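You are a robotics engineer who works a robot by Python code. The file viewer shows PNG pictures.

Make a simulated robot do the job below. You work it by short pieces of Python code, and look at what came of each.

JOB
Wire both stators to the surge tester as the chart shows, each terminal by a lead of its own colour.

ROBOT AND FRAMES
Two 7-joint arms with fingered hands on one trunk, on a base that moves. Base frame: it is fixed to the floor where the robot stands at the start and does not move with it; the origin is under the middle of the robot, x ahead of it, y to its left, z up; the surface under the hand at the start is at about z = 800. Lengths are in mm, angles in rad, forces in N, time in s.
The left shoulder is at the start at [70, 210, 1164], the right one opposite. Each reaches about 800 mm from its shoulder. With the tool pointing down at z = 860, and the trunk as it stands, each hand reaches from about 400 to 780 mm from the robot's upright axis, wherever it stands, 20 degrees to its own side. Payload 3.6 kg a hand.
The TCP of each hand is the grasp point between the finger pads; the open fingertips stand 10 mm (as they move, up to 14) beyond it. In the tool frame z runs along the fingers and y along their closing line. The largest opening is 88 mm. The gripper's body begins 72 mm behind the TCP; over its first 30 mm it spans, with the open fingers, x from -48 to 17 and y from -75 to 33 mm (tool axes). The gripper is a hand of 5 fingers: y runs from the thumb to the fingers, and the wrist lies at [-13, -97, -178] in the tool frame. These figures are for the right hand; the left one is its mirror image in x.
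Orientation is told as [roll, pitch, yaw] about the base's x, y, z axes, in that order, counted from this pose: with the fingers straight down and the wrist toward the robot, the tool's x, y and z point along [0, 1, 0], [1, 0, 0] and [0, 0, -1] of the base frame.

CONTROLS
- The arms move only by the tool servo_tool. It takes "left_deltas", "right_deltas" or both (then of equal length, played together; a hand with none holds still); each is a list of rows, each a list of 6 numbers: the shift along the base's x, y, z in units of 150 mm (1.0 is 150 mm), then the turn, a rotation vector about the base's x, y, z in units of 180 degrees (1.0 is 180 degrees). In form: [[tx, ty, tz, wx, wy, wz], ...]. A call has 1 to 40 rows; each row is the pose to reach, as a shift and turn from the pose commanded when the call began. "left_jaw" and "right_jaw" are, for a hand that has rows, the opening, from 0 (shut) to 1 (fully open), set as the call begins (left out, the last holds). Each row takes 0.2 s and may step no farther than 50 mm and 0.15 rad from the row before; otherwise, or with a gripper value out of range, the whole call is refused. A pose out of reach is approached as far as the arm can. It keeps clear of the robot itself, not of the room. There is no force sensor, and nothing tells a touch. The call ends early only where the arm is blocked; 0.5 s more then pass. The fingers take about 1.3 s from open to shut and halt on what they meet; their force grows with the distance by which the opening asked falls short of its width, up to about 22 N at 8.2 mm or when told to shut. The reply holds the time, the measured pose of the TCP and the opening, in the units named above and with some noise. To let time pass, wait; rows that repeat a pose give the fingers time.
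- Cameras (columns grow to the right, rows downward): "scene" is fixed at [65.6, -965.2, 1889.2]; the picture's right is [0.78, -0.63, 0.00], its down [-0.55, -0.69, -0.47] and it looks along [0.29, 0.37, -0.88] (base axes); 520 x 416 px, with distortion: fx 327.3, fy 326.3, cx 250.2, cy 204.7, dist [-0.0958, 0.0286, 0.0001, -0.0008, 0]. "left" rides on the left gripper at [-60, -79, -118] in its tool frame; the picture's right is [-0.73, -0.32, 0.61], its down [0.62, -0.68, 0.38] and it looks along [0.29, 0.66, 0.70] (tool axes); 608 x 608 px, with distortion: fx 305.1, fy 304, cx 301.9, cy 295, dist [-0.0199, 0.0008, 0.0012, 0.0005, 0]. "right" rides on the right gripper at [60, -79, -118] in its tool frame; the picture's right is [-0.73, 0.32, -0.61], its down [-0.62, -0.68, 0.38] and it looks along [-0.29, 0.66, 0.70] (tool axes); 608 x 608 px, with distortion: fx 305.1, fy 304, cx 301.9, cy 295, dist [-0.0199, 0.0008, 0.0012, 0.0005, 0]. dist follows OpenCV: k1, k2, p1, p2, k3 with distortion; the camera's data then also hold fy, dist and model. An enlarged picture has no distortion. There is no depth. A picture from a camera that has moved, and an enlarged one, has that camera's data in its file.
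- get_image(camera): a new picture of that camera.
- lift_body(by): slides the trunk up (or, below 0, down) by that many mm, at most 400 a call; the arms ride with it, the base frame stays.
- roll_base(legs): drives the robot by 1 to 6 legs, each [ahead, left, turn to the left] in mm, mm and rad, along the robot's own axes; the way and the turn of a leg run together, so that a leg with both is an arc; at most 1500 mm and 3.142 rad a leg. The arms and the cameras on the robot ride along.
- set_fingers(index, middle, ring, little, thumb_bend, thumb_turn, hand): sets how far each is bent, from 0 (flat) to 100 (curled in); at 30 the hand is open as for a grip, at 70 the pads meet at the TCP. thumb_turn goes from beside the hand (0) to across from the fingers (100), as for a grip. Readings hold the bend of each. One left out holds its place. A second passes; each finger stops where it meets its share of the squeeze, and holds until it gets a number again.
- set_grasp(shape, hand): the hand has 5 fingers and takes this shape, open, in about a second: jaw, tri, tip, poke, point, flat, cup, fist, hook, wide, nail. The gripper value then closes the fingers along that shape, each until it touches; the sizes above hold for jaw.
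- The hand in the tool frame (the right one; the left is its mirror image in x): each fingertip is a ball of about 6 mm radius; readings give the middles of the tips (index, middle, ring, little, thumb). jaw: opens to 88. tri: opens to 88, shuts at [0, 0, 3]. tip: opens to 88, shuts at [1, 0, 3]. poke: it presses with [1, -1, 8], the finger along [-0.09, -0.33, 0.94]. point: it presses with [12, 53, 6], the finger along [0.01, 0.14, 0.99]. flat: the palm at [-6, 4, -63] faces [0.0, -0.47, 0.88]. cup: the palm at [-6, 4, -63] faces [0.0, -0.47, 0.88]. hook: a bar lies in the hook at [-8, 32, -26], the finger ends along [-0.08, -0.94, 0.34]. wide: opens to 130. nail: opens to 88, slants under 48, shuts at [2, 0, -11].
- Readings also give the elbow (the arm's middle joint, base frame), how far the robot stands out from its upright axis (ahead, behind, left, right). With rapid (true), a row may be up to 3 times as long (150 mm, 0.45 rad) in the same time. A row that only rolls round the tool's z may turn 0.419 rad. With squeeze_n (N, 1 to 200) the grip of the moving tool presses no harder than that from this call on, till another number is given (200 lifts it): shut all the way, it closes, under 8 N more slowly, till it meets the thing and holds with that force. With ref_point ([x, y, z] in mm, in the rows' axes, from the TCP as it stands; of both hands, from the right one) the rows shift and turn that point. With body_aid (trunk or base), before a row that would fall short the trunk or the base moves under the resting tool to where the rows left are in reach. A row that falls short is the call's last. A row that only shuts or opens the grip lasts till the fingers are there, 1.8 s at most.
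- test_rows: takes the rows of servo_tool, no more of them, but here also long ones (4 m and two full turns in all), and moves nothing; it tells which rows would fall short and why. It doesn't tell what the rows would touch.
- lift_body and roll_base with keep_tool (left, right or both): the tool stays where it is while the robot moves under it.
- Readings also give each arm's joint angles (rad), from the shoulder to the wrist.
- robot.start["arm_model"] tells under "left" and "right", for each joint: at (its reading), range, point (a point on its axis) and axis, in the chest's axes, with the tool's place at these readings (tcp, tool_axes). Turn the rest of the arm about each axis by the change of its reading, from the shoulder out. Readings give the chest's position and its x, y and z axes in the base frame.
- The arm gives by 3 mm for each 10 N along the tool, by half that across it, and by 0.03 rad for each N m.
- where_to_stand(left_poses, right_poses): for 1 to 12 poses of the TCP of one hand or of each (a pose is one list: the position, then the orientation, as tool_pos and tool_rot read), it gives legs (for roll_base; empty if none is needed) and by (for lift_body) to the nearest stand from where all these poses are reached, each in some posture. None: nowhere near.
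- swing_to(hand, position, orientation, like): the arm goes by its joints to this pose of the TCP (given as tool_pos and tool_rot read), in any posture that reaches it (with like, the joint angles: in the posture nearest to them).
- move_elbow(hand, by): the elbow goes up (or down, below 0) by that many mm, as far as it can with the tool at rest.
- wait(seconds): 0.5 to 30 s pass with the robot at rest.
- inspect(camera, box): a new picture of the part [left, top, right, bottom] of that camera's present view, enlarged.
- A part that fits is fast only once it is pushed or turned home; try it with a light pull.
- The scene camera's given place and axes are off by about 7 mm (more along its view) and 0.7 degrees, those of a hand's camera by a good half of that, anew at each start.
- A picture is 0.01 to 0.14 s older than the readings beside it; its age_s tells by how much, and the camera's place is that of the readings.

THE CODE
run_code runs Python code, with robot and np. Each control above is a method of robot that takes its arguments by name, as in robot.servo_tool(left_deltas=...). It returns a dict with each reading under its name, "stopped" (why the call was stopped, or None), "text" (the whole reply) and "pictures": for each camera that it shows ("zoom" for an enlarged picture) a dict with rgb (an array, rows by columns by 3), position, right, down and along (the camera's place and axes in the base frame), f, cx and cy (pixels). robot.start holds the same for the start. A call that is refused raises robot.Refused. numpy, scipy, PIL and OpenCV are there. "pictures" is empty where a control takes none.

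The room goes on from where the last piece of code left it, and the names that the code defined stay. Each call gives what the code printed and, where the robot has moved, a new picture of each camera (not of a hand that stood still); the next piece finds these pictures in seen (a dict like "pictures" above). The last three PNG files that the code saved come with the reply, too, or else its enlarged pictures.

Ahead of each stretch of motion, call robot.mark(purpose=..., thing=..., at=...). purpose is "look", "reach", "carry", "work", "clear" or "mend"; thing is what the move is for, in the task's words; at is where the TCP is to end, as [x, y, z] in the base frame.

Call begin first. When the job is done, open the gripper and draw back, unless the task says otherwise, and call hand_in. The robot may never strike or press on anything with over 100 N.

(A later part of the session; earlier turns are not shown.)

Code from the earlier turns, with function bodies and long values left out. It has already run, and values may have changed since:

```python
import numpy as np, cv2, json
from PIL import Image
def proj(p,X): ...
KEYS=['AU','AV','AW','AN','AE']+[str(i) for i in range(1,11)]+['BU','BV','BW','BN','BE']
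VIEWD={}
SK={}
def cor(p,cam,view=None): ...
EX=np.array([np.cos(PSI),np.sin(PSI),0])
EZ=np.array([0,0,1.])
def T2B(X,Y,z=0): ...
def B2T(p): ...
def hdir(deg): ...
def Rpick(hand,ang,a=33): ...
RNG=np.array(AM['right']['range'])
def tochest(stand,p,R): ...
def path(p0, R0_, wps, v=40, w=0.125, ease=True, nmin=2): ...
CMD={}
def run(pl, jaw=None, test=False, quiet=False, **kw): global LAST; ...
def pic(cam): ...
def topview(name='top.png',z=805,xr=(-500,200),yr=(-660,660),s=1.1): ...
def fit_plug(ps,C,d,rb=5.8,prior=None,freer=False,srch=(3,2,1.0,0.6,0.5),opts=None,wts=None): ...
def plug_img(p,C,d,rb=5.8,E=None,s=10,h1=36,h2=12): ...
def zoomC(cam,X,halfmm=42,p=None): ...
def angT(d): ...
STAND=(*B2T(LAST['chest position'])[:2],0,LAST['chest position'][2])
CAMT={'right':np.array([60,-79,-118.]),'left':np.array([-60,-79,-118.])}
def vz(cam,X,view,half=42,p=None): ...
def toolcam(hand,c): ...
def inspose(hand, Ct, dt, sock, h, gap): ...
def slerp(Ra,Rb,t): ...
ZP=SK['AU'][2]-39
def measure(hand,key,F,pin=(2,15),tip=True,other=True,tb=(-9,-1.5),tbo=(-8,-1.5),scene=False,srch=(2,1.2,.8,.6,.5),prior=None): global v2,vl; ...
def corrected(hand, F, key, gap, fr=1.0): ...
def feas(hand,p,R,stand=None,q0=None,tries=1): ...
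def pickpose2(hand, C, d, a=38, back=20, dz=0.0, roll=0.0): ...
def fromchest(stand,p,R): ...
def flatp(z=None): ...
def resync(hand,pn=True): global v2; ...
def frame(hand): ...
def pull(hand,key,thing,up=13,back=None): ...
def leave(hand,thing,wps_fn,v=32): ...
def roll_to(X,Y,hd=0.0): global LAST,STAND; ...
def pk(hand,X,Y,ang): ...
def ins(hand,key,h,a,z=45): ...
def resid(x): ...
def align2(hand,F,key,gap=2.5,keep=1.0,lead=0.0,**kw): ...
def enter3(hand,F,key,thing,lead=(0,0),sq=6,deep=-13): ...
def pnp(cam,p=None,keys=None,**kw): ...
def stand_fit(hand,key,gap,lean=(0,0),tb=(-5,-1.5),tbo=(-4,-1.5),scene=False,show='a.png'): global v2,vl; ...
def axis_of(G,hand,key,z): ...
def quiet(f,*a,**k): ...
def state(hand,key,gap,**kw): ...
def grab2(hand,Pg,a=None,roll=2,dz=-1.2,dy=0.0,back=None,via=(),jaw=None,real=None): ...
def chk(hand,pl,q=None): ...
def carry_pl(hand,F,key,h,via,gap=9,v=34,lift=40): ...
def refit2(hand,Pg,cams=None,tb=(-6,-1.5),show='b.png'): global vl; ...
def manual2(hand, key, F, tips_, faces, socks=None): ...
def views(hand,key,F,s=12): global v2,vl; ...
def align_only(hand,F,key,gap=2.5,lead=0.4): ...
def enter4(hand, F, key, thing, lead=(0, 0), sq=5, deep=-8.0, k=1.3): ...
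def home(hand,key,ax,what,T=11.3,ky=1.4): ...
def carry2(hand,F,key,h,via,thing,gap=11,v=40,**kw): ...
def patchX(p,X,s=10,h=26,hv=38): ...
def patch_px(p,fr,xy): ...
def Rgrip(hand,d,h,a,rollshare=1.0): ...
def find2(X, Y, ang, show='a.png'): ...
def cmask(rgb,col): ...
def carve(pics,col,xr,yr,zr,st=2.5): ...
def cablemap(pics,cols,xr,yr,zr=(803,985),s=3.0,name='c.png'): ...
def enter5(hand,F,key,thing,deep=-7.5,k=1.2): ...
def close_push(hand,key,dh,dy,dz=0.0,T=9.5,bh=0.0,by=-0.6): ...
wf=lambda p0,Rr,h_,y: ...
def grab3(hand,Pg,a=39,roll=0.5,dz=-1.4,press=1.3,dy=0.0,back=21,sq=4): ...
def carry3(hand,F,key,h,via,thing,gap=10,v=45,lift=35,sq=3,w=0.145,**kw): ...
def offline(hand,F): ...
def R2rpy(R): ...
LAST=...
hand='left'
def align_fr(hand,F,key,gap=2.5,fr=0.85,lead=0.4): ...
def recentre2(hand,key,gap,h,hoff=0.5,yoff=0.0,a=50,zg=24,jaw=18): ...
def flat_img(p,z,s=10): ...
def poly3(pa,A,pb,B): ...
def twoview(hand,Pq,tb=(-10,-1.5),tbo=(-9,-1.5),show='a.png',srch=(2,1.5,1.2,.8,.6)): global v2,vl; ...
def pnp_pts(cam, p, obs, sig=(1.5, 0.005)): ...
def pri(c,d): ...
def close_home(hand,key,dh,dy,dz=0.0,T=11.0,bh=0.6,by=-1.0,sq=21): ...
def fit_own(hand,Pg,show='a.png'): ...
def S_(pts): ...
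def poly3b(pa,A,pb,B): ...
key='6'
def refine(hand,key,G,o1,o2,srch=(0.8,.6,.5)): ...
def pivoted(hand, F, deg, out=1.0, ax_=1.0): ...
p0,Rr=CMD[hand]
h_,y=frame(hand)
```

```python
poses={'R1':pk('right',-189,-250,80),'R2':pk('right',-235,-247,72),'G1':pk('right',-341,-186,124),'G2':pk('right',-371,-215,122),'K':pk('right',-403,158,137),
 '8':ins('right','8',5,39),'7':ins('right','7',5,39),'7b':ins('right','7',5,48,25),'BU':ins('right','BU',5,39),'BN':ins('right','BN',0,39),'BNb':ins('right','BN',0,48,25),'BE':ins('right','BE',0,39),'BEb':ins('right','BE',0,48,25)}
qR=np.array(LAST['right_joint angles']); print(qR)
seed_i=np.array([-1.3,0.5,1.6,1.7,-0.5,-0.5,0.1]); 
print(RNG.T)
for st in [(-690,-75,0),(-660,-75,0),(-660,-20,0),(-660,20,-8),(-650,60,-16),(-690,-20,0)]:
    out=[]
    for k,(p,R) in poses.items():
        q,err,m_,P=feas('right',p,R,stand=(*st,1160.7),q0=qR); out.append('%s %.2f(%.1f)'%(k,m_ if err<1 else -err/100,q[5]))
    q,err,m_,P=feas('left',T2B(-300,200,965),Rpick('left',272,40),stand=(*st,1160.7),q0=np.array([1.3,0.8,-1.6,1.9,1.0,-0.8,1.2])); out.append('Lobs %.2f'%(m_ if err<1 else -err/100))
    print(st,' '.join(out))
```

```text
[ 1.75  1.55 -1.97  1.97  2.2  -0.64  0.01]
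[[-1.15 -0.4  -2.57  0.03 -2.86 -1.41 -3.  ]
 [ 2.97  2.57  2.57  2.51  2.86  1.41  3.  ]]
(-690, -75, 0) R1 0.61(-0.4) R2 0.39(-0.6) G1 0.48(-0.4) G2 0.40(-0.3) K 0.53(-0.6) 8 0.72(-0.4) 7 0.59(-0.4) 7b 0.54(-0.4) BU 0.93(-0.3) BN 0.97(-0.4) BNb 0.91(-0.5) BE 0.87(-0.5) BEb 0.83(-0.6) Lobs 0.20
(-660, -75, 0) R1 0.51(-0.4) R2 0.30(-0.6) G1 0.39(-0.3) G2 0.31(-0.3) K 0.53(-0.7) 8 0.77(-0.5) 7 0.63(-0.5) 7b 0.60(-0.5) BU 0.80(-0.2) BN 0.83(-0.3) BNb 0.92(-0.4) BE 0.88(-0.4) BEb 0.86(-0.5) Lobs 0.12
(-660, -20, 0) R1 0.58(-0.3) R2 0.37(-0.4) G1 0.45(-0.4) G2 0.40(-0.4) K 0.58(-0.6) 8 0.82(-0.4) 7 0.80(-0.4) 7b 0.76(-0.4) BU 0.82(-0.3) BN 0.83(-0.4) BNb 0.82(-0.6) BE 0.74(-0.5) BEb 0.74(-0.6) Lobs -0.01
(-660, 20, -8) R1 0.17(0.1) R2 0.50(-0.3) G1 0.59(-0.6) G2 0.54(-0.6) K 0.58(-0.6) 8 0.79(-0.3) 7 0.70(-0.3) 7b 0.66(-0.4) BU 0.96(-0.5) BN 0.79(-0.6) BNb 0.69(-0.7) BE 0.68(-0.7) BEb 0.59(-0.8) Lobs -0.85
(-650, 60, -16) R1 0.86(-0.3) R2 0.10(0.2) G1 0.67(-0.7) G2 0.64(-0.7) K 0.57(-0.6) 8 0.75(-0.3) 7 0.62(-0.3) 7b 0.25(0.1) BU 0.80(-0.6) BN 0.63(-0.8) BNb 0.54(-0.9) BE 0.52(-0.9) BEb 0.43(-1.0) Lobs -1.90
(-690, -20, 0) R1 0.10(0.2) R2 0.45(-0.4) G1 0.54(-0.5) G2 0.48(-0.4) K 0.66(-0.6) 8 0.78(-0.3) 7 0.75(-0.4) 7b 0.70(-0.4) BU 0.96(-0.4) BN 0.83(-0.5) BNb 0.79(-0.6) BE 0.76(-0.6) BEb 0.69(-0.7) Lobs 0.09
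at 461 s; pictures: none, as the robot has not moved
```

```python
ST2=(-690,-75,0,1160.7)
pc_=cor(pic('left'),'left'); pt,Rt=toolcam('left',pc_)
def camat(p,R):
    q=dict(pc_); q['position']=p+R@(Rt.T@(pc_['position']-pt))
    for k in ('right','down','along'): q[k]=R@(Rt.T@np.array(pc_[k]))
    return q
for X,Y,z,ang,a in [(-250,230,975,255,40),(-250,230,975,240,40),(-270,200,975,250,45),(-260,210,975,245,35)]:
    p,R=T2B(X,Y,z),Rpick('left',ang,a); c=camat(p,R)
    print((X,Y,z,ang,a),B2T(c['position']).round(),[(k,proj(c,SK[k]).round().tolist()) for k in ['7','8','BU','BE']],'R1',proj(c,T2B(-189,-250,ZP)).round(),'G2',proj(c,T2B(-371,-215,ZP)).round(),'K',proj(c,T2B(-403,158,ZP)).round(),round(feas('left',p,R,stand=ST2,q0=np.array([1.3,0.8,-1.6,1.9,1.0,-0.8,1.2]))[2],2))
```

```text
(-250, 230, 975, 255, 40) [-317.  278. 1106.] [('7', [341.0, 241.0]), ('8', [366.0, 231.0]), ('BU', [446.0, 206.0]), ('BE', [497.0, 185.0])] R1 [526. 251.] G2 [649. 335.] K [506. 596.] 0.6
(-250, 230, 975, 240, 40) [-302.  294. 1106.] [('7', [290.0, 238.0]), ('8', [312.0, 225.0]), ('BU', [377.0, 191.0]), ('BE', [416.0, 166.0])] R1 [451. 222.] G2 [559. 276.] K [505. 526.] 0.41
(-270, 200, 975, 250, 45) [-328.  264. 1103.] [('7', [290.0, 245.0]), ('8', [316.0, 236.0]), ('BU', [393.0, 214.0]), ('BE', [440.0, 196.0])] R1 [464. 257.] G2 [567. 333.] K [440. 587.] 0.48
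(-260, 210, 975, 245, 35) [-322.  259. 1108.] [('7', [298.0, 236.0]), ('8', [322.0, 221.0]), ('BU', [397.0, 182.0]), ('BE', [443.0, 153.0])] R1 [479. 213.] G2 [601. 274.] K [505. 551.] 0.57
at 461 s; pictures: none, as the robot has not moved
```

```python
pO,RO=T2B(-260,215,975),Rpick('left',253,40)
pP,RP_=fromchest(STAND,*tochest(ST2,pO,RO)); print(B2T(pP))
p0,Rr=CMD[hand]; h_,y=frame(hand)
fn=lambda p0,Rr,h_,y:[(T2B(-135,130,945),slerp(Rr,RP_,0.15)),(T2B(-160,270,975),slerp(Rr,RP_,0.65)),(pP,RP_)]
pl=path(p0,Rr,[(p0-30*h_+5*EZ,Rr)]+fn(p0,Rr,h_,y),42,0.14); print(len(pl),chk(hand,pl))
for p,R in pl: print(B2T(p).round(),'cam',B2T(p+R@CAMT[hand]).round())
print(run({hand:pl},test=True))
```

```text
[-154.56  386.71  975.  ]
15 (array([0.59, 0.56, 0.46, 0.4 , 0.36, 0.34, 0.32, 0.32, 0.33, 0.34, 0.38, 0.42, 0.49, 0.54, 0.56]), array([ 1.02,  1.57, -1.21,  1.95,  2.24, -0.74, -0.06]))
[-84.  88. 892.] cam [-205.  171.  939.]
[-113.  101.  912.] cam [-234.  180.  965.]
[-132.  123.  940.] cam [-252.  198. 1000.]
[-140.  146.  951.] cam [-258.  217. 1020.]
[-146.  169.  959.] cam [-261.  236. 1036.]
[-150.  190.  965.] cam [-261.  254. 1051.]
[-153.  212.  970.] cam [-259.  273. 1063.]
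[-156.  234.  973.] cam [-256.  294. 1074.]
[-158.  256.  975.] cam [-251.  315. 1083.]
[-161.  280.  975.] cam [-246.  339. 1089.]
[-162.  305.  975.] cam [-238.  365. 1094.]
[-160.  331.  975.] cam [-228.  394. 1099.]
[-158.  359.  975.] cam [-217.  423. 1102.]
[-156.  378.  975.] cam [-208.  445. 1103.]
[-155.  387.  975.] cam [-205.  455. 1104.]
15 rows: every row is in reach
True
at 461 s; pictures: scene
```

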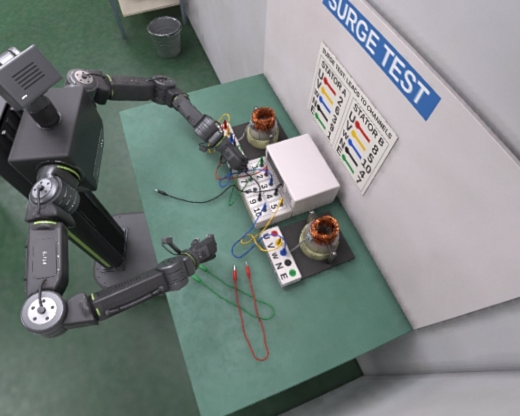

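```python
quiet(leave,hand,'yellow plug in channel 6',fn,v=42)
robot.mark(purpose='reach',thing='plug of the red lead for stator B',at=T2B(-248,-355,965).round().tolist())
roll_to(-690,-75,0)
print(B2T(CMD['left'][0]),B2T(CMD['right'][0]),LAST['right_joint angles'])
```

```text
16 rows: every row is in reach
left t=465.9 T [-153.36  388.36  974.  ] err(T) [ 1.2   1.65 -1.  ] rot err mrad [-3.79 -3.27  4.94] w 21.2 q [ 0.35  1.57 -0.54  1.94  2.26 -0.73 -0.08] elb [-414.  699. 1153.] 
stand [-689.68  -75.13    0.   1158.2 ] [-145.7, -383.3, -0.308] None
[-257.31  216.46  973.6 ] [-246.82 -353.33  964.4 ] [1.747, 1.541, -1.97, 1.965, 2.208, -0.639, 0.003]
at 468 s; pictures: scene, right, left
```

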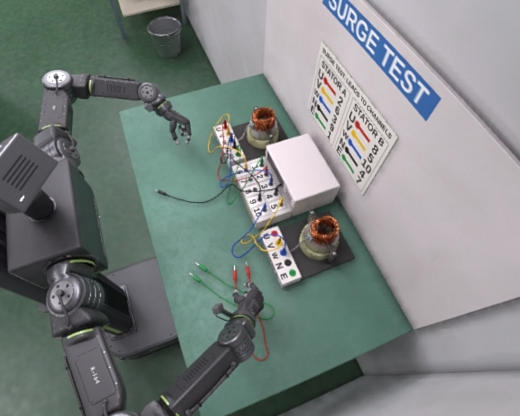

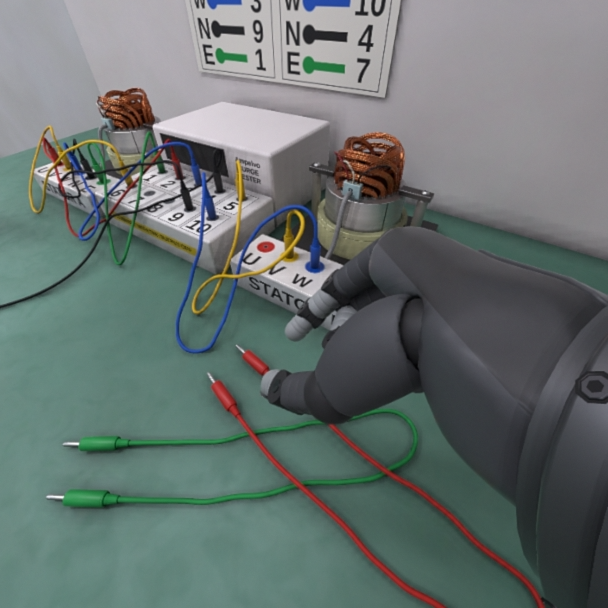

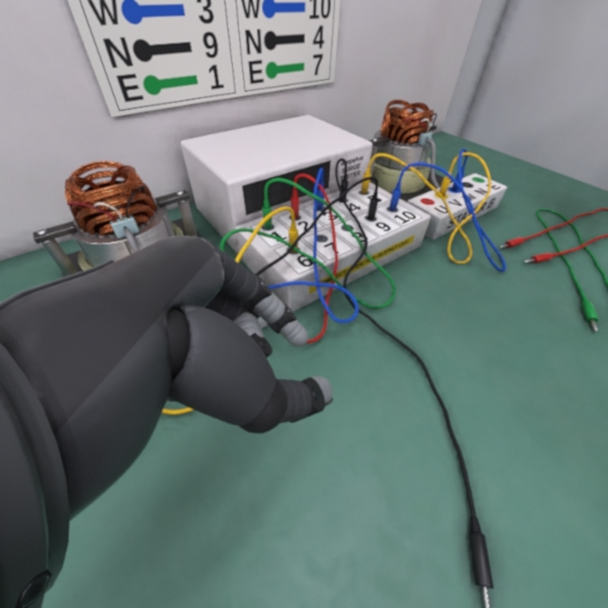

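```python
hand='right'
v2=pnp('right'); vl=pnp('left'); resync('right',pn=False)
ctr=T2B(-70,20,890)
pR=vz('right',ctr,v2,100); pL=vz('left',ctr,vl,100); pS=zoomC('scene',ctr,100)
Image.fromarray(np.hstack([pL['rgb'],pR['rgb']])).save('a.png')
c2=T2B(-100,-190,880)
pR2=vz('right',c2,v2,130); pL2=vz('left',c2,vl,130); pS2=zoomC('scene',c2,130)
Image.fromarray(np.hstack([pL2['rgb'],pR2['rgb']])).save('b.png')
def cmap2(jobs,xr,yr,zr=(803,985),s=3.0,name='c.png'):
    H,W=int((xr[1]-xr[0])*s),int((yr[1]-yr[0])*s); im=np.full((H,W,3),235,np.uint8); pxy=lambda X,Y:(int((yr[1]-Y)*s),int((xr[1]-X)*s))
    for k in KEYS:
        t=B2T(SK[k]); cv2.circle(im,pxy(*t[:2]),int(6*s),(150,150,150),1); cv2.putText(im,k,pxy(t[0]-12,t[1]+6),0,0.5,(90,90,90),1)
    for pics,cols,x_,y_ in jobs:
        for col in cols:
            g=carve(pics,col,x_,y_,zr,st=2.0); c={'blue':(30,60,220),'red':(220,30,30),'yellow':(200,160,0),'green':(0,150,50),'black':(0,0,0)}[col]; done=[]
            for q in g: cv2.circle(im,pxy(*q[:2]),2,c,-1)
            for q in g[np.argsort(-g[:,2])]:
                if all(np.linalg.norm(q[:2]-o)>20 for o in done): done.append(q[:2]); cv2.putText(im,'%d'%q[2],pxy(q[0],q[1]-3),0,0.42,c,1)
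    Image.fromarray(im).save(name)
cmap2([([pR,pL,pS],['red','blue','green','black'],(-170,20),(-70,120)),([pR2,pL2,pS2],['blue','yellow'],(-230,20),(-290,-70))],(-230,20),(-340,120),s=3.0)
```

```text
right676 ['AE', '6', '1', '2', '7', '8', '9', '4', '5', '10', 'BU', 'BV', 'BW'] mean off [ 0.39 -1.01  0.  ]
  pnp shift T [-1.29  0.73  0.51] rot [-0.51  0.04 -0.72] res 0.09
right677 ['AE', '6', '1', '2', '7', '8', '9', '4', '5', '10', 'BU', 'BV', 'BW'] mean off [0.04 0.03 0.  ]
  pnp shift T [ 0.16 -0.02  0.07] rot [0.09 0.52 0.06] res 0.08
left678 ['1', '2', '8', '5', '9', '10', 'BU', 'BV', 'BN', 'BE'] mean off [ 1.29 -3.87  0.  ]
  pnp shift T [-0.11  1.55 -0.26] rot [ 0.34  2.87 -0.59] res 0.03
left679 ['1', '2', '7', '8', '5', '9', '10', 'BU', 'BV', 'BN', 'BE'] mean off [ 0.04 -0.03  0.  ]
  pnp shift T [ 0.   -0.06  0.03] rot [-0.03  0.25  0.11] res 0.08
at 468 s; pictures: a.png, b.png, c.png
```

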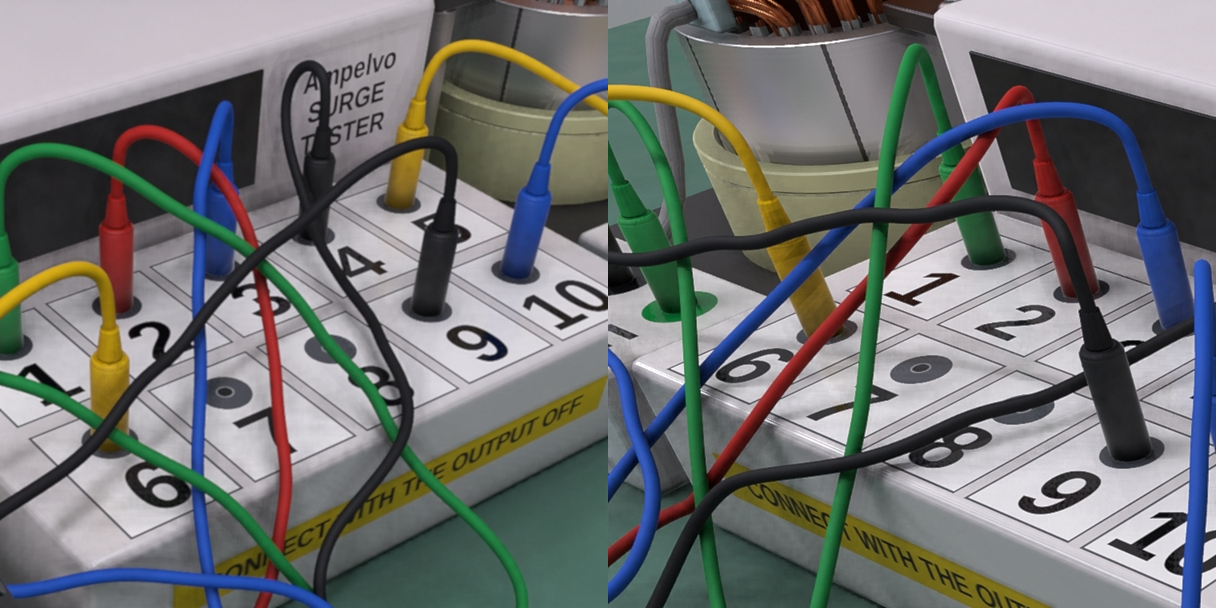

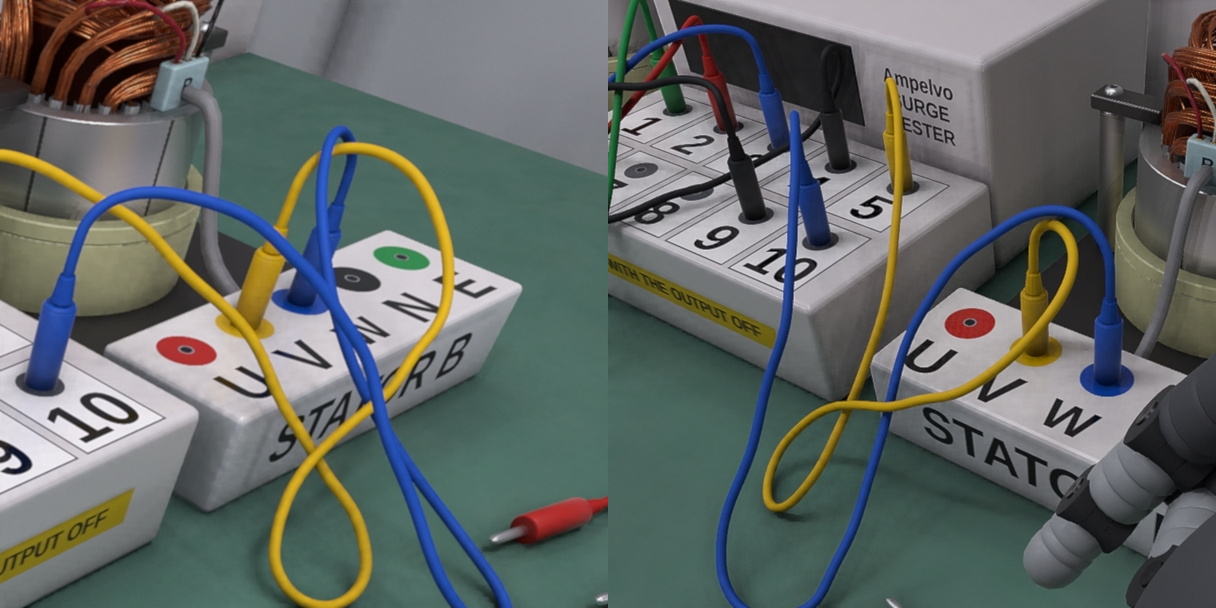

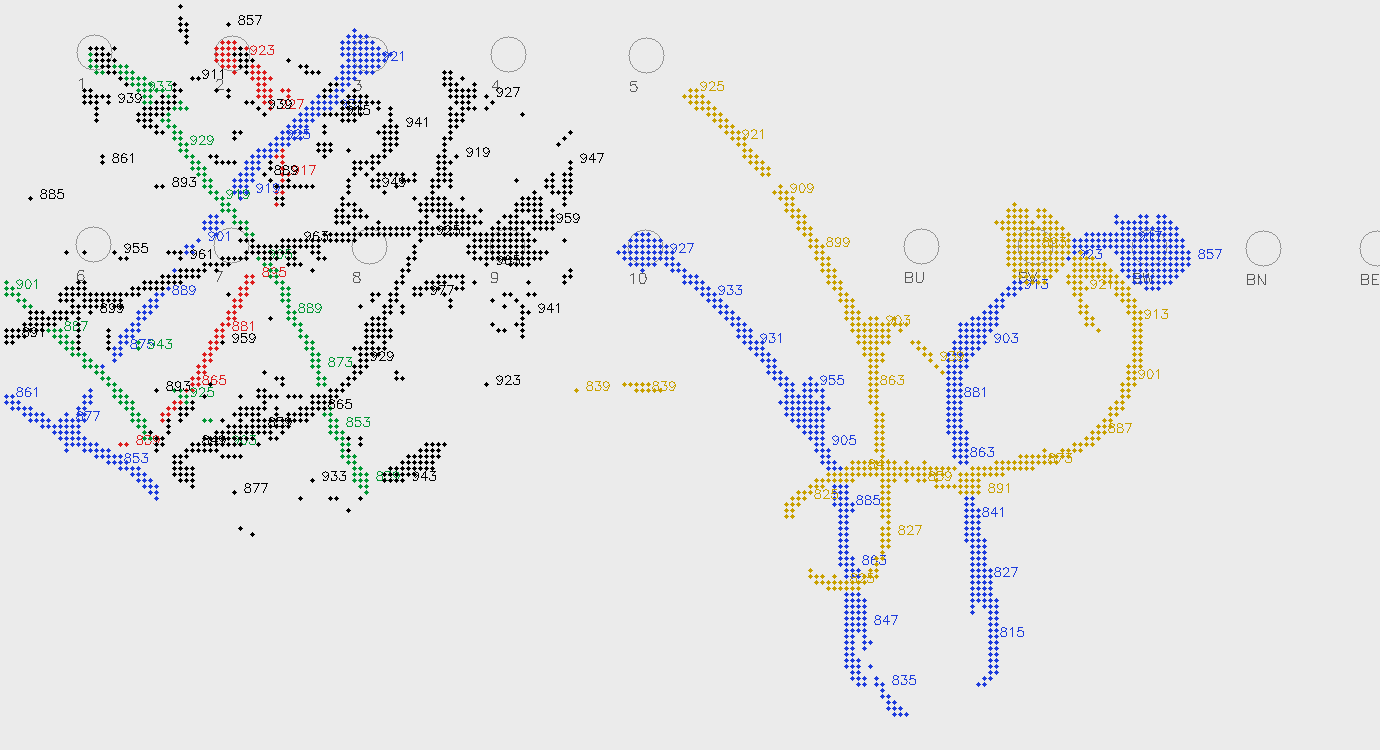

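```python
def fit2(X,Y,ang,show='a.png',cams=('right','left')):
    C=T2B(X,Y,ZP); d=hdir(ang); ps=[zoomC('scene',C-10*d)]+[vz(c,C-10*d,v2 if c==hand else vl,45) for c in cams]
    G=fit_plug(ps,C,d,rb=5.9,prior=flatp(),srch=(2,1.5,1.0,.8,.6)); print(B2T(G['C']),round(angT(G['d']),1),G['info'])
    Image.fromarray(np.vstack([plug_img(q,G['C'],G['d'],5.9,E,h1=45,h2=12) for q,E in zip(ps,G['E'])])).save(show); return G['C'],G['d']
Pg=fit2(-234.5,-247.5,72)
pG,RG=pickpose2(hand,*Pg,a=39,back=21,roll=2); p0,Rr=CMD[hand]
pl=path(p0,Rr,[(pG+48*EZ,RG)],36,0.14); print(len(pl),chk(hand,pl+[(pG,RG)])); print(run({hand:pl+[(pG,RG)]},test=True))
```

```text
[-235.1  -249.55  807.06] 72.0 [{'b': (56, 56, -0.05), 'p': (10, 28, -0.26), 'f': (8, 8, 0.01), 't': (0, 3, -0.26)}, {'b': (56, 56, 0.03), 'p': (10, 27, -0.5), 'f': (8, 8, 0.09), 't': (1, 3, -0.31)}, {'b': (54, 56, 0.01), 'p': (24, 28, -0.05), 'f': (8, 8, -0.14), 't': (0, 3, -0.65)}]
6 (array([0.5 , 0.42, 0.35, 0.3 , 0.28, 0.28, 0.39]), array([ 0.49,  1.21, -1.14,  2.13,  0.2 , -0.6 ,  1.98]))
7 rows: every row is in reach
True
at 468 s; pictures: scene, a.png
```

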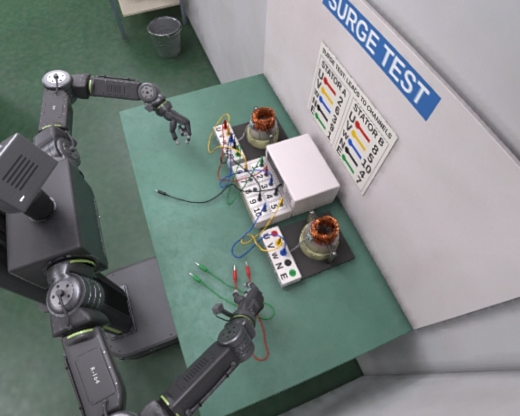

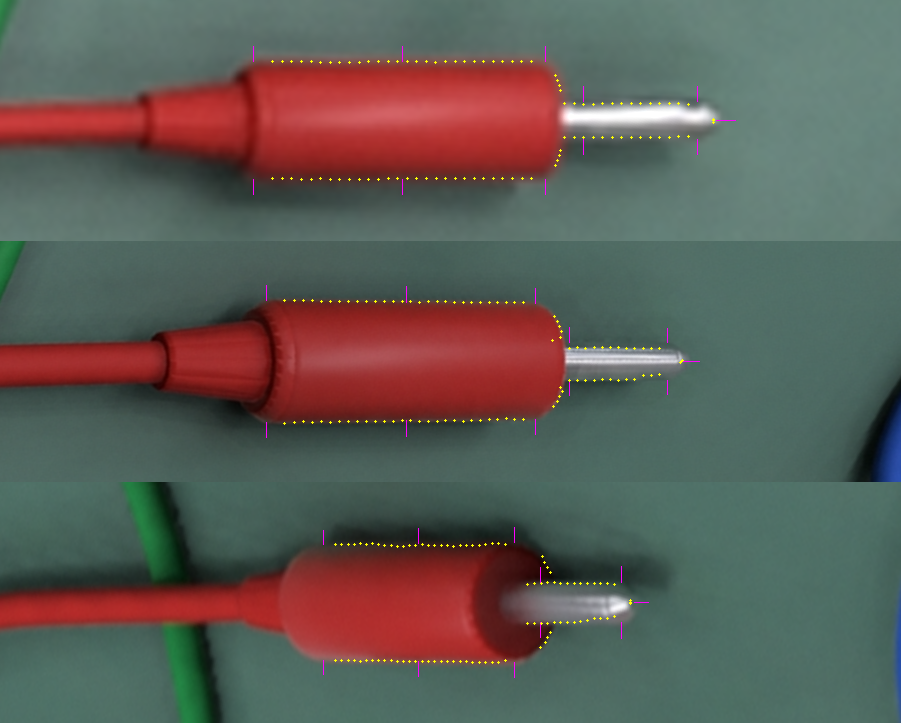

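```python
robot.mark(purpose='reach',thing='plug of the red lead for stator B',at=pG.round().tolist())
run({hand:pl},jaw={hand:19/88},squeeze_n=8)
Pg2=quiet(refit2,hand,Pg,cams=['left'])
```

```text
right t=470.1 T [-239.17 -273.11  854.3 ] err(T) [ 2.64 -1.71 -2.74] rot err mrad [ 0.71 -2.87  0.76] w 17.5 q [ 1.25  1.3  -1.87  2.23  0.17 -0.62  2.24] elb [-518. -573. 1118.] 
fit [-235.26 -249.52  807.21] 72.7 pitch 0.4 [{'b': (8, 8, 0.13), 'p': (28, 28, -0.02), 'f': (8, 8, -0.03)}, {'b': (56, 56, -0.06), 'p': (24, 28, -0.03), 'f': (8, 8, 0.02)}]
at 470 s; pictures: scene, right, b.png
```

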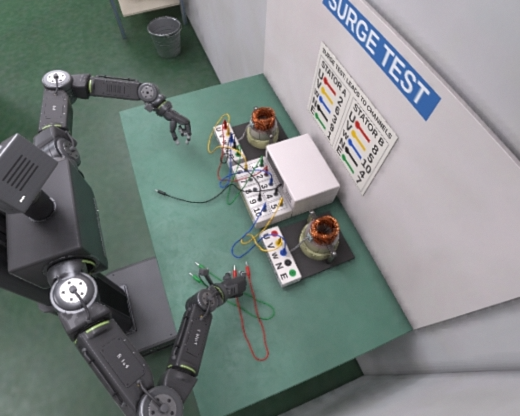

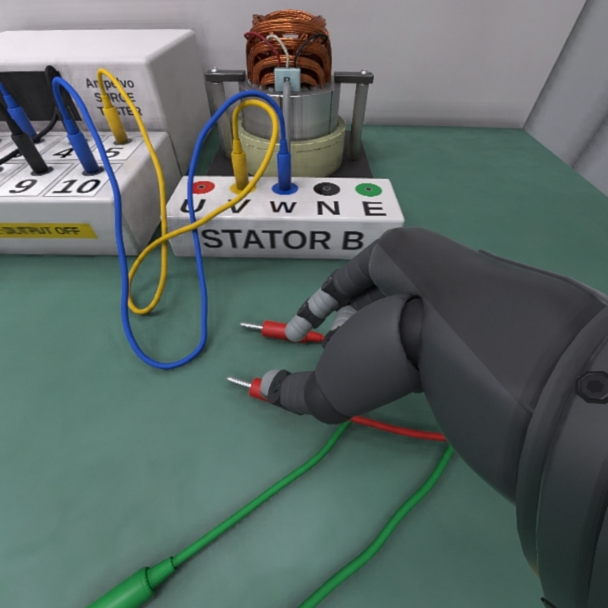

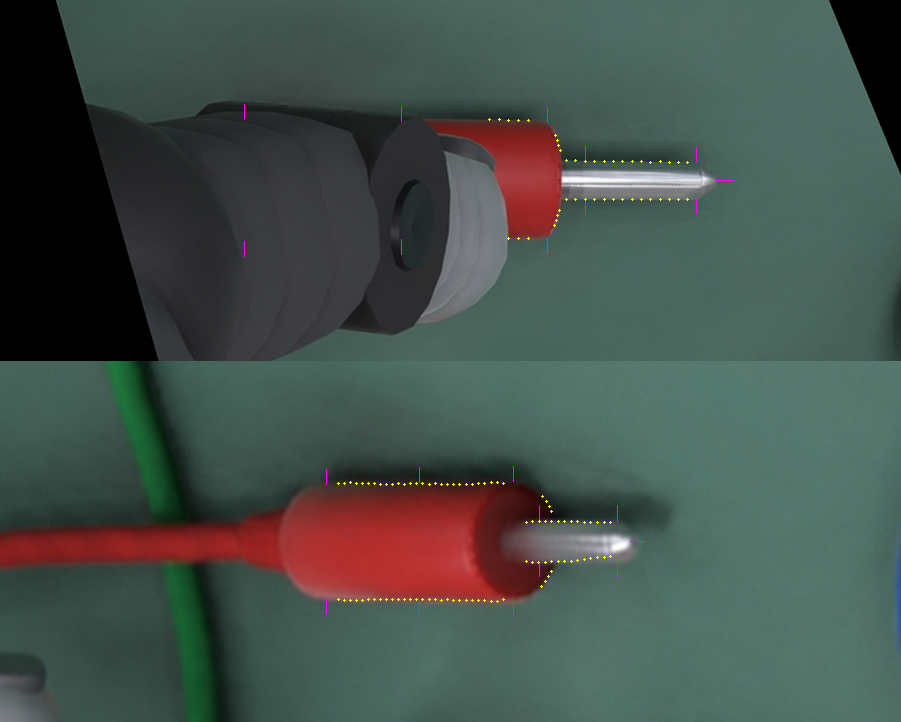

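```python
F=quiet(grab3,hand,Pg2,a=39,roll=2,dz=-1.8,press=0.6,dy=0,back=21.5)
G=quiet(twoview,hand,(F['C'],F['d']),tb=(-10,-1.5),tbo=(-8,-1.5),show='b.png')
for i in (0,4): print(B2T(G['pt']+G['Rt']@np.array(LAST[hand+'_fingertips'][i])))
```

```text
right t=471.5 T [-239.22 -271.97  809.4 ] err(T) [ 2.64 -0.02  2.35] rot err mrad [-2.9  -0.29  0.57] w 19.6 q [ 1.09  1.23 -1.83  2.12 -0.04 -0.56  2.38] elb [-511. -568. 1093.] 
  open tips [1.6, 16.2, 3.2] [0.3, -17.6, 3.5]
right t=472.6 T [-238.91 -272.29  809.7 ] err(T) [ 2.95 -0.34  3.25] rot err mrad [-3.81 -3.32 -1.46] w 6.4 q [ 1.09  1.23 -1.83  2.12 -0.04 -0.56  2.38] elb [-511. -568. 1093.] 
  shut tips [1.2, 12.0, 4.3] [-0.2, -8.4, 2.8]
in hand C [15.33  1.46 16.02] d [0.776, -0.006, 0.631] a 39.1 skew -0.4 tip [29.3   1.35 27.37] [{'b': (20, 20, -0.01), 'p': (27, 28, 0.0), 'f': (8, 8, 0.01), 't': (3, 3, -0.01)}]
  grip 19.9 behind the face, off the line 0.6 axis z 808.9
[-232.18 -250.72  806.96] 72.5 -1.0 [{'b': (18, 18, 0.09), 'p': (27, 28, 0.05), 'f': (8, 8, -0.01)}, {'b': (14, 14, -0.0), 'p': (25, 28, -0.02), 'f': (8, 8, 0.01)}]
in hand [14.73  2.66 17.96] [0.76 0.   0.65] y at pinch 2.6 [1.2, 12.0, 4.3] [-0.2, -8.4, 2.8]
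  grip 20.7 behind the face, off the line 2.1
[-228.93 -271.77  808.64]
[-248.99 -267.62  809.57]
at 473 s; pictures: scene, right, a.png, b.png
```

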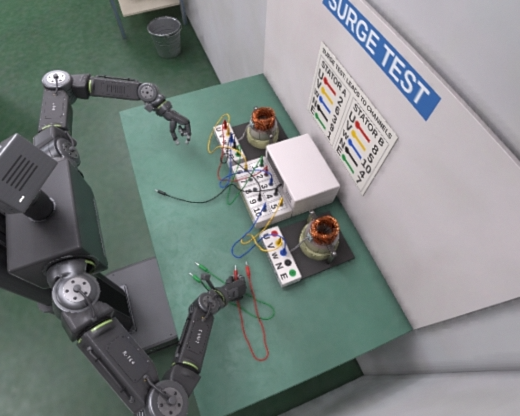

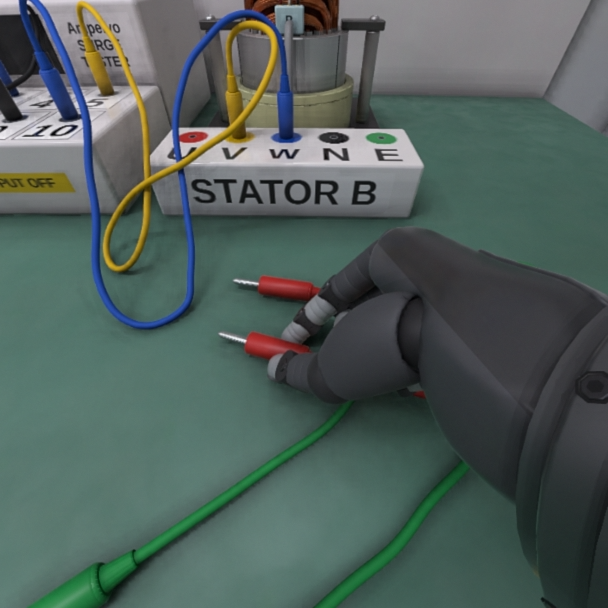

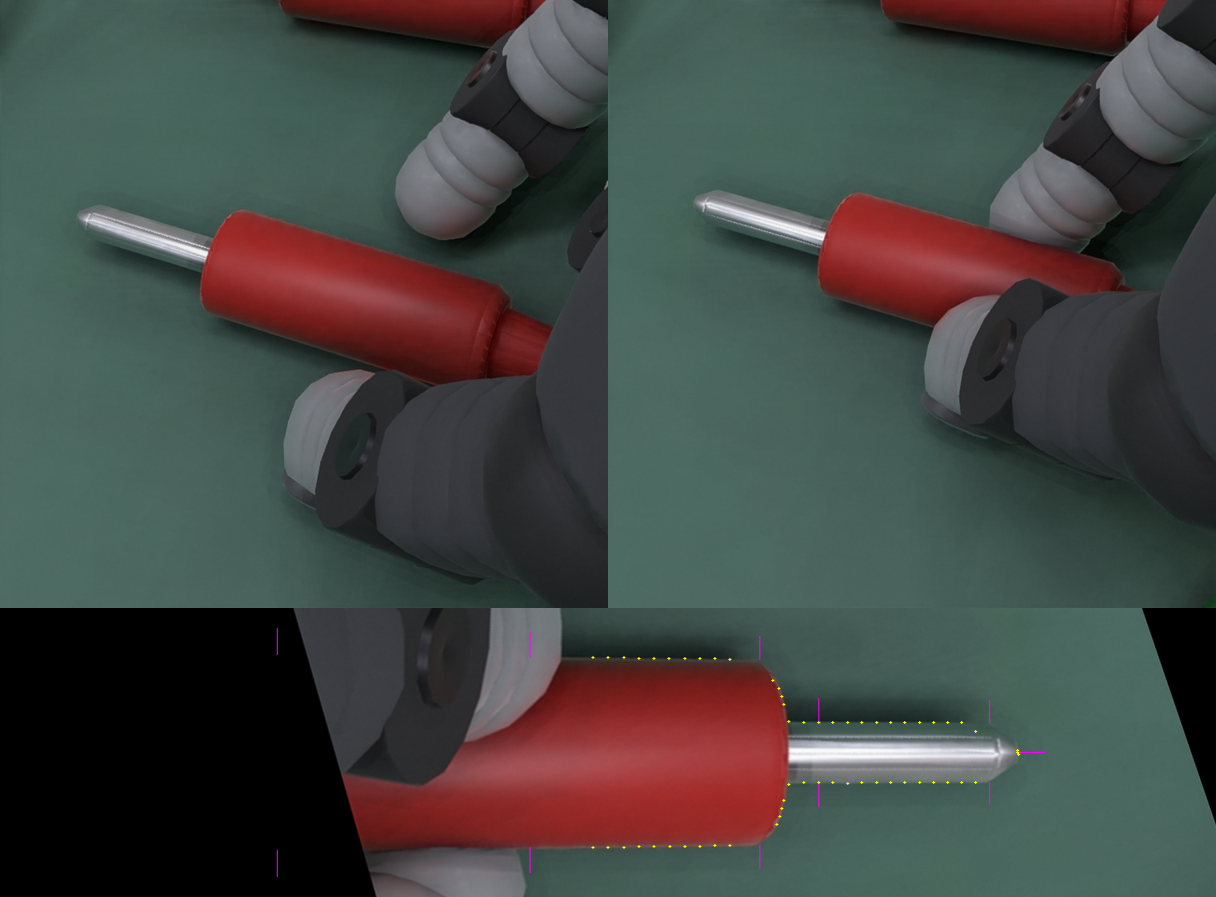

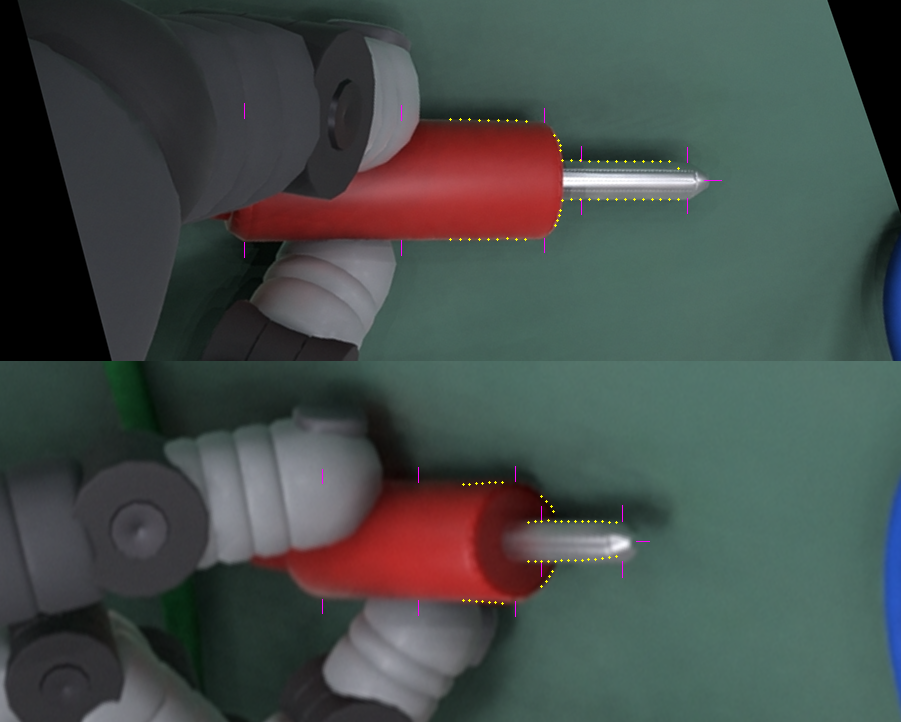

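```python
F=G; key='8'; Fp=pivoted(hand,F,-3,out=0.5,ax_=1.0)
via=[(T2B(-215,-150,908),0.48),(T2B(-160,-25,918),0.86),((-42,0,5),1.0)]
pl=carry_pl(hand,Fp,key,5,via,gap=10,v=44,lift=30); print(len(pl),chk(hand,pl))
for p,R in pl: print(B2T(p).round(),'tip',B2T(p+R@(F['Ct']+18*F['dt'])).round(),'cam',B2T(p+R@CAMT[hand]).round())
print(run({hand:pl},test=True))
```

```text
21 (array([0.39, 0.33, 0.29, 0.26, 0.23, 0.22, 0.21, 0.21, 0.22, 0.24, 0.27, 0.3 , 0.34, 0.4 , 0.46, 0.53, 0.61, 0.7 , 0.82, 0.78, 0.76]), array([ 1.27,  0.36, -1.56,  1.49,  0.72, -0.48, -0.46]))
[-242. -272.  812.] tip [-227. -234.  808.] cam [-321. -277.  944.]
[-242. -272.  834.] tip [-227. -234.  829.] cam [-321. -277.  966.]
[-241. -269.  852.] tip [-230. -230.  845.] cam [-329. -271.  979.]
[-240. -260.  866.] tip [-231. -221.  857.] cam [-336. -260.  987.]
[-237. -247.  878.] tip [-231. -208.  866.] cam [-342. -246.  991.]
[-234. -230.  887.] tip [-230. -192.  872.] cam [-346. -230.  993.]
[-230. -211.  894.] tip [-229. -175.  876.] cam [-350. -212.  992.]
[-226. -192.  900.] tip [-226. -156.  879.] cam [-351. -195.  989.]
[-221. -172.  904.] tip [-223. -138.  880.] cam [-352. -180.  985.]
[-216. -153.  907.] tip [-219. -122.  881.] cam [-351. -167.  980.]
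[-211. -135.  910.] tip [-214. -106.  880.] cam [-350. -155.  974.]
[-206. -113.  912.] tip [-209.  -87.  880.] cam [-347. -140.  969.]
[-200.  -89.  914.] tip [-203.  -67.  880.] cam [-342. -124.  964.]
[-192.  -67.  916.] tip [-195.  -47.  880.] cam [-334. -110.  959.]
[-183.  -46.  917.] tip [-184.  -30.  879.] cam [-323.  -99.  954.]
[-170.  -31.  918.] tip [-170.  -19.  879.] cam [-308.  -93.  950.]
[-154.  -23.  918.] tip [-153.  -13.  878.] cam [-288.  -94.  946.]
[-135.  -15.  918.] tip [-131.   -9.  877.] cam [-264.  -96.  943.]
[-110.   -7.  918.] tip [-104.   -3.  877.] cam [-233.  -96.  942.]
[-80.  -5. 914.] tip [-74.  -2. 874.] cam [-202.  -96.  938.]
[-67.  -6. 913.] tip [-61.  -3. 872.] cam [-189.  -96.  936.]
21 rows: every row is in reach
True
at 473 s; pictures: scene
```

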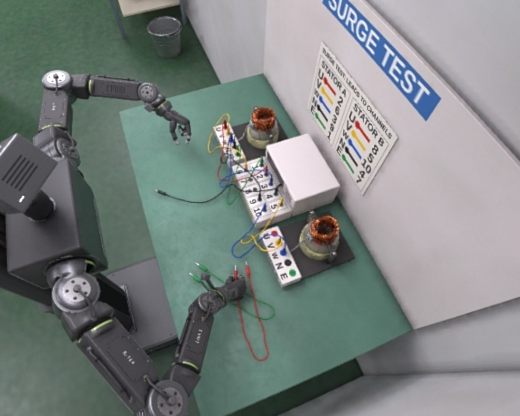

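```python
p0,Rr=CMD[hand]; pH,RH=inspose(hand,Fp['Ct'],Fp['dt'],SK[key],7,10)
wps=[(p0+34*EZ,slerp(Rr,RH,0.07)),(T2B(-212,-150,908),slerp(Rr,RH,0.44)),(T2B(-160,-28,918),slerp(Rr,RH,0.76)),(pH-42*EX+6*EZ,slerp(Rr,RH,0.92)),(pH,RH)]
pl=path(p0,Rr,wps,46,0.148); print(len(pl),chk(hand,pl)[0])
print([B2T(p+R@(F['Ct']+18*F['dt'])).round().tolist() for p,R in pl])
if run({hand:pl},test=True):
    robot.mark(purpose='carry',thing='red plug to channel 8',at=pH.round().tolist())
    run({hand:pl}); print(LAST[hand+'_fingertips'][0],LAST[hand+'_fingertips'][4])
    F1=quiet(measure,hand,key,Fp,srch=(3.5,2.5,1.8,1.2,.8,.6,.5),tb=(-7,-1.5),tbo=(-6,-1.5)); offline(hand,F1)
```

```text
18 [0.36 0.31 0.27 0.24 0.22 0.22 0.24 0.27 0.31 0.36 0.42 0.49 0.57 0.66 0.75 0.81 0.78 0.77]
[[-229.0, -233.0, 817.0], [-232.0, -232.0, 838.0], [-233.0, -223.0, 852.0], [-231.0, -205.0, 863.0], [-228.0, -183.0, 872.0], [-224.0, -158.0, 878.0], [-219.0, -134.0, 882.0], [-213.0, -113.0, 883.0], [-207.0, -90.0, 883.0], [-200.0, -65.0, 883.0], [-191.0, -42.0, 882.0], [-179.0, -23.0, 881.0], [-163.0, -12.0, 880.0], [-144.0, -7.0, 879.0], [-123.0, -2.0, 879.0], [-97.0, 2.0, 878.0], [-72.0, -1.0, 874.0], [-61.0, -3.0, 872.0]]
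18 rows: every row is in reach
right t=477.7 T [-66.31  -7.64 912.8 ] err(T) [ 0.14 -1.18  0.15] rot err mrad [-1.87  0.85  3.01] w 4.8 q [ 1.72  0.23 -2.22  1.48 -0.06 -0.23  0.86] elb [-317. -335. 1190.] 
[0.0, 11.3, 4.6] [-0.2, -8.4, 2.8]
in hand [21.92  1.89 22.93] a 19.0 skew -5.9 [{'b': (9, 12, 0.01), 'p': (15, 23, 0.02), 'f': (2, 7, -0.29), 't': (0, 3, 0.56)}, {'b': (4, 7, 0.01), 'p': (11, 21, 0.04), 'f': (0, 1, -1.15), 't': (0, 3, 0.57)}]
TIP-SOCKET X -5.28 Y -5.40 z 2.90 | lean X -17.1 Y -8.2 deg | face gap 19.89
  grip 26.6 behind the face, off the line 11.8
at 478 s; pictures: scene, right, a.png
```

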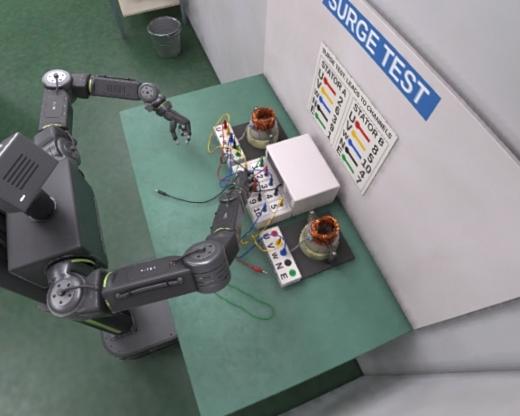

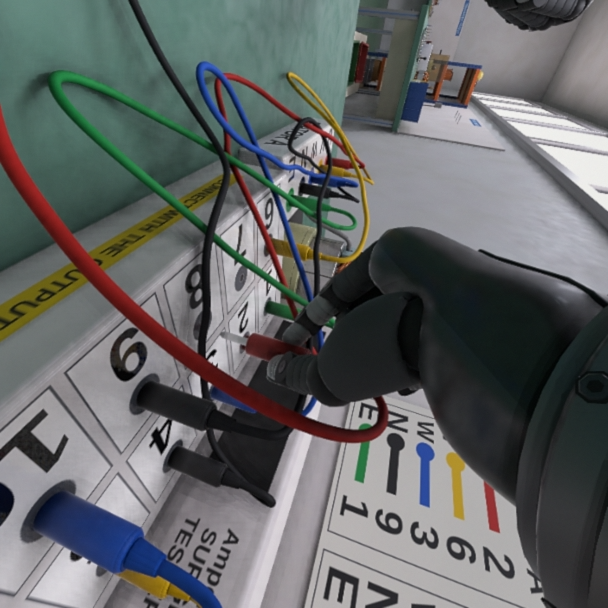

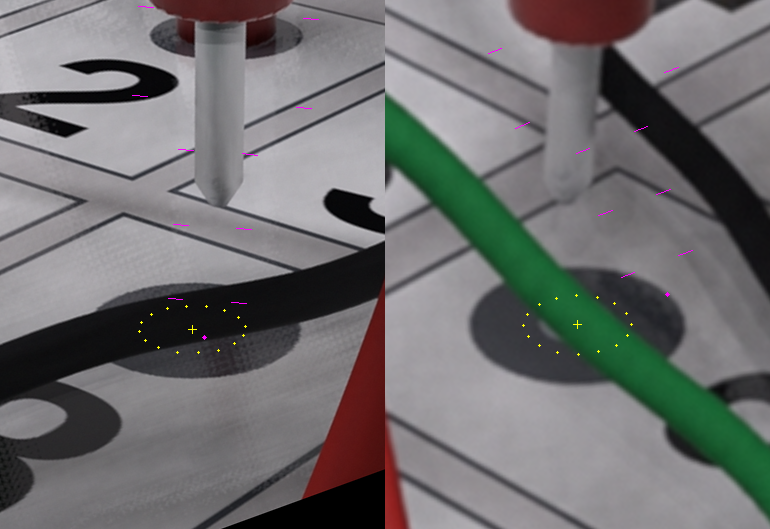

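```python
G=manual2(hand,key,F1,[(220,208),(565,205)],[(221,-3),(580,10)])
F1=refine(hand,key,G,dict(tb=(-5,-1.5),pin=(2,15),tip=True),dict(tb=(-5,-1.5),pin=(4,15),tip=True)); print(VIEWD[v2],VIEWD[vl])
```

```text
res [0.11 0.11] [0.02 0.02] len 18.6 in hand [14.03  2.73 18.74] a 40.7 skew 2.2
TIP-SOCKET X 2.39 Y -1.01 z 10.74 | lean X 3.1 Y 2.5 deg
in hand [13.76  2.81 18.56] a 39.9 skew 2.0 [{'b': (8, 8, -0.05), 'p': (26, 28, 0.05), 'f': (8, 8, -0.02), 't': (0, 3, 0.31)}, {'b': (5, 8, 0.24), 'p': (19, 24, 0.07), 'f': (8, 8, -0.01), 't': (0, 3, 0.53)}]
TIP-SOCKET X 2.16 Y -1.00 z 11.06 | lean X 2.3 Y 2.2 deg
  grip 20.4 behind the face, off the line 3.3
[ 0.7  -1.85 -1.49  0.   -0.   -0.  ] [ 0.25 -0.2   0.2  -0.    0.   -0.  ]
at 478 s; pictures: a.png
```

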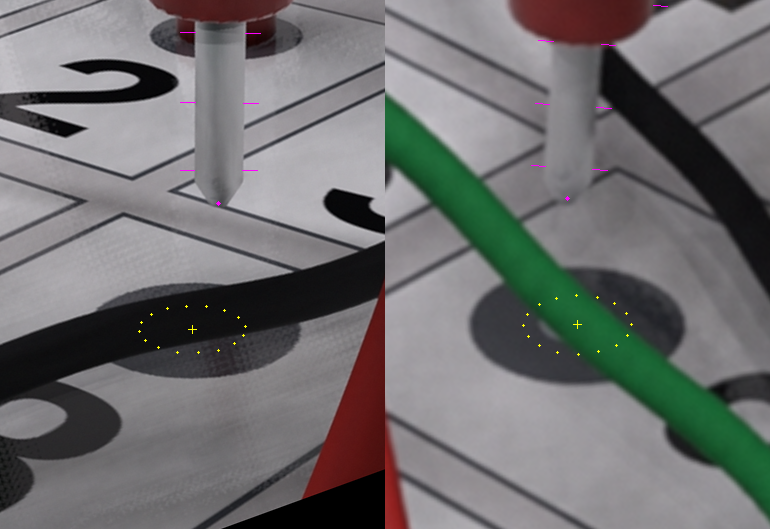

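```python
robot.mark(purpose='work',thing='red plug into channel 8',at=corrected(hand,F1,key,-18)[0].round().tolist())
align_fr(hand,F1,key,gap=3.5,fr=0.6); print(LAST[hand+'_fingertips'][0],LAST[hand+'_fingertips'][4])
G=quiet(views,hand,key,F1)
```

```text
right t=478.6 T [-67.21  -2.88 905.  ] err(T) [ 0.78  1.46 -0.34] rot err mrad [-2.34 -2.97  1.81] w 3.9 q [ 1.73  0.19 -2.25  1.46 -0.03 -0.22  0.86] elb [-316. -321. 1193.] 
[0.0, 11.3, 4.6] [-0.2, -8.4, 2.8]
at 479 s; pictures: scene, right, a.png
```

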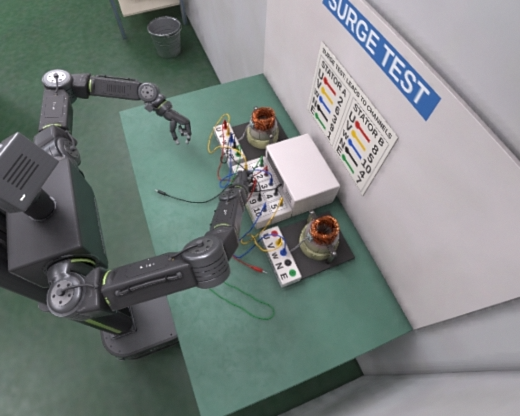

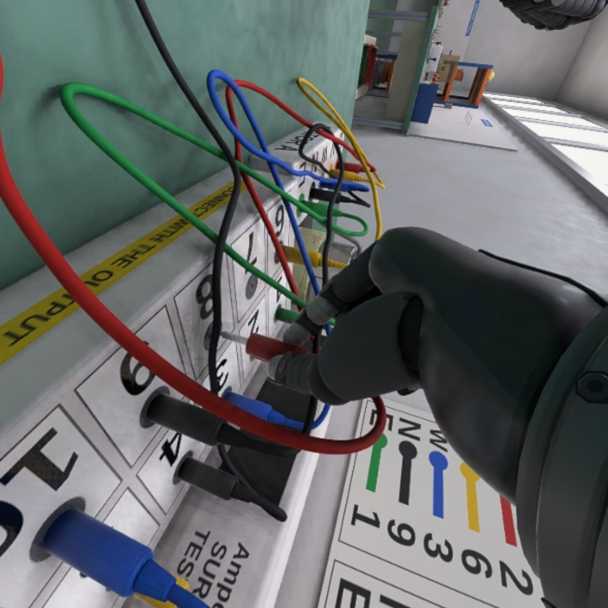

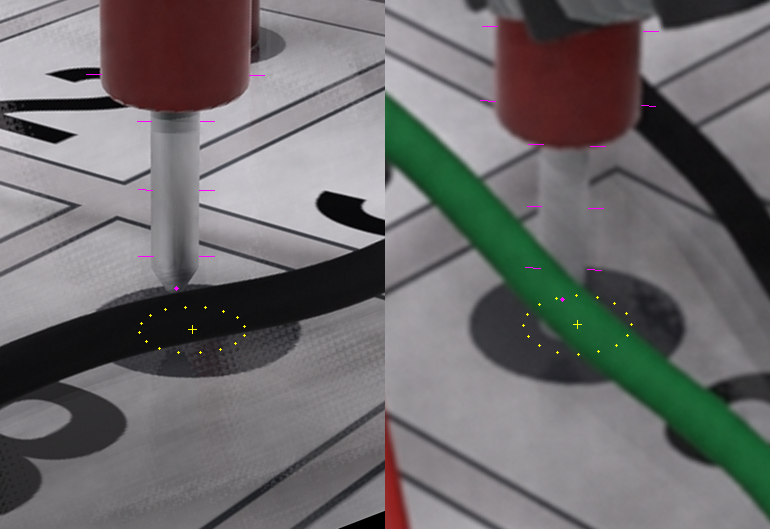

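```python
G=manual2(hand,key,G,[(175,292),(561,302)],[(175,82),(568,108)])
F2=refine(hand,key,G,dict(tb=(-6,-1.5),pin=(2,15),tip=False),dict(tb=(-6,-1.5),pin=(5,10),tip=False))
quiet(enter5,hand,F2,key,'red plug into channel 8',deep=-8.0,k=1.15)
m,ax,gap=quiet(state,hand,key,12)
```

```text
res [0.06 0.06] [0.07 0.07] len 18.8 in hand [13.75  2.79 18.5 ] a 40.1 skew 2.4
TIP-SOCKET X 0.06 Y 1.80 z 3.38 | lean X 1.3 Y 1.3 deg
in hand [13.68  2.94 18.61] a 40.7 skew 3.0 [{'b': (10, 10, 0.1), 'p': (25, 28, 0.04), 'f': (6, 8, 0.02)}, {'b': (8, 10, -0.12), 'p': (7, 11, 0.07), 'f': (8, 8, -0.05)}]
TIP-SOCKET X 0.33 Y 2.17 z 3.38 | lean X 1.8 Y 1.9 deg
  grip 20.4 behind the face, off the line 3.1
right t=479.7 T [-65.02  -5.12 893.9 ] err(T) [ 2.09  0.37 -0.34] rot err mrad [ 2.16 -2.99  1.63] w 3.9 q [ 1.74  0.15 -2.29  1.42  0.02 -0.18  0.87] elb [-314. -310. 1193.] 
pinch rel socket h -4.0 y -1.8 z 30.9 gap [5.15 5.55 5.8  6.7  6.65 6.5 ] [0.0, 11.3, 4.6] [-0.5, -8.5, 2.6]
gap 12.0, top leans h -0.4 y 0.5 deg [{'b': (18, 18, 0.02), 'p': (10, 13, 0.02), 'f': (8, 8, 0.02)}, {'b': (9, 18, -0.15), 'p': (4, 12, -0.1), 'f': (8, 8, -0.04)}]
axis at the pinch h -0.2 y 0.4
at 480 s; pictures: scene, right, a.png
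```

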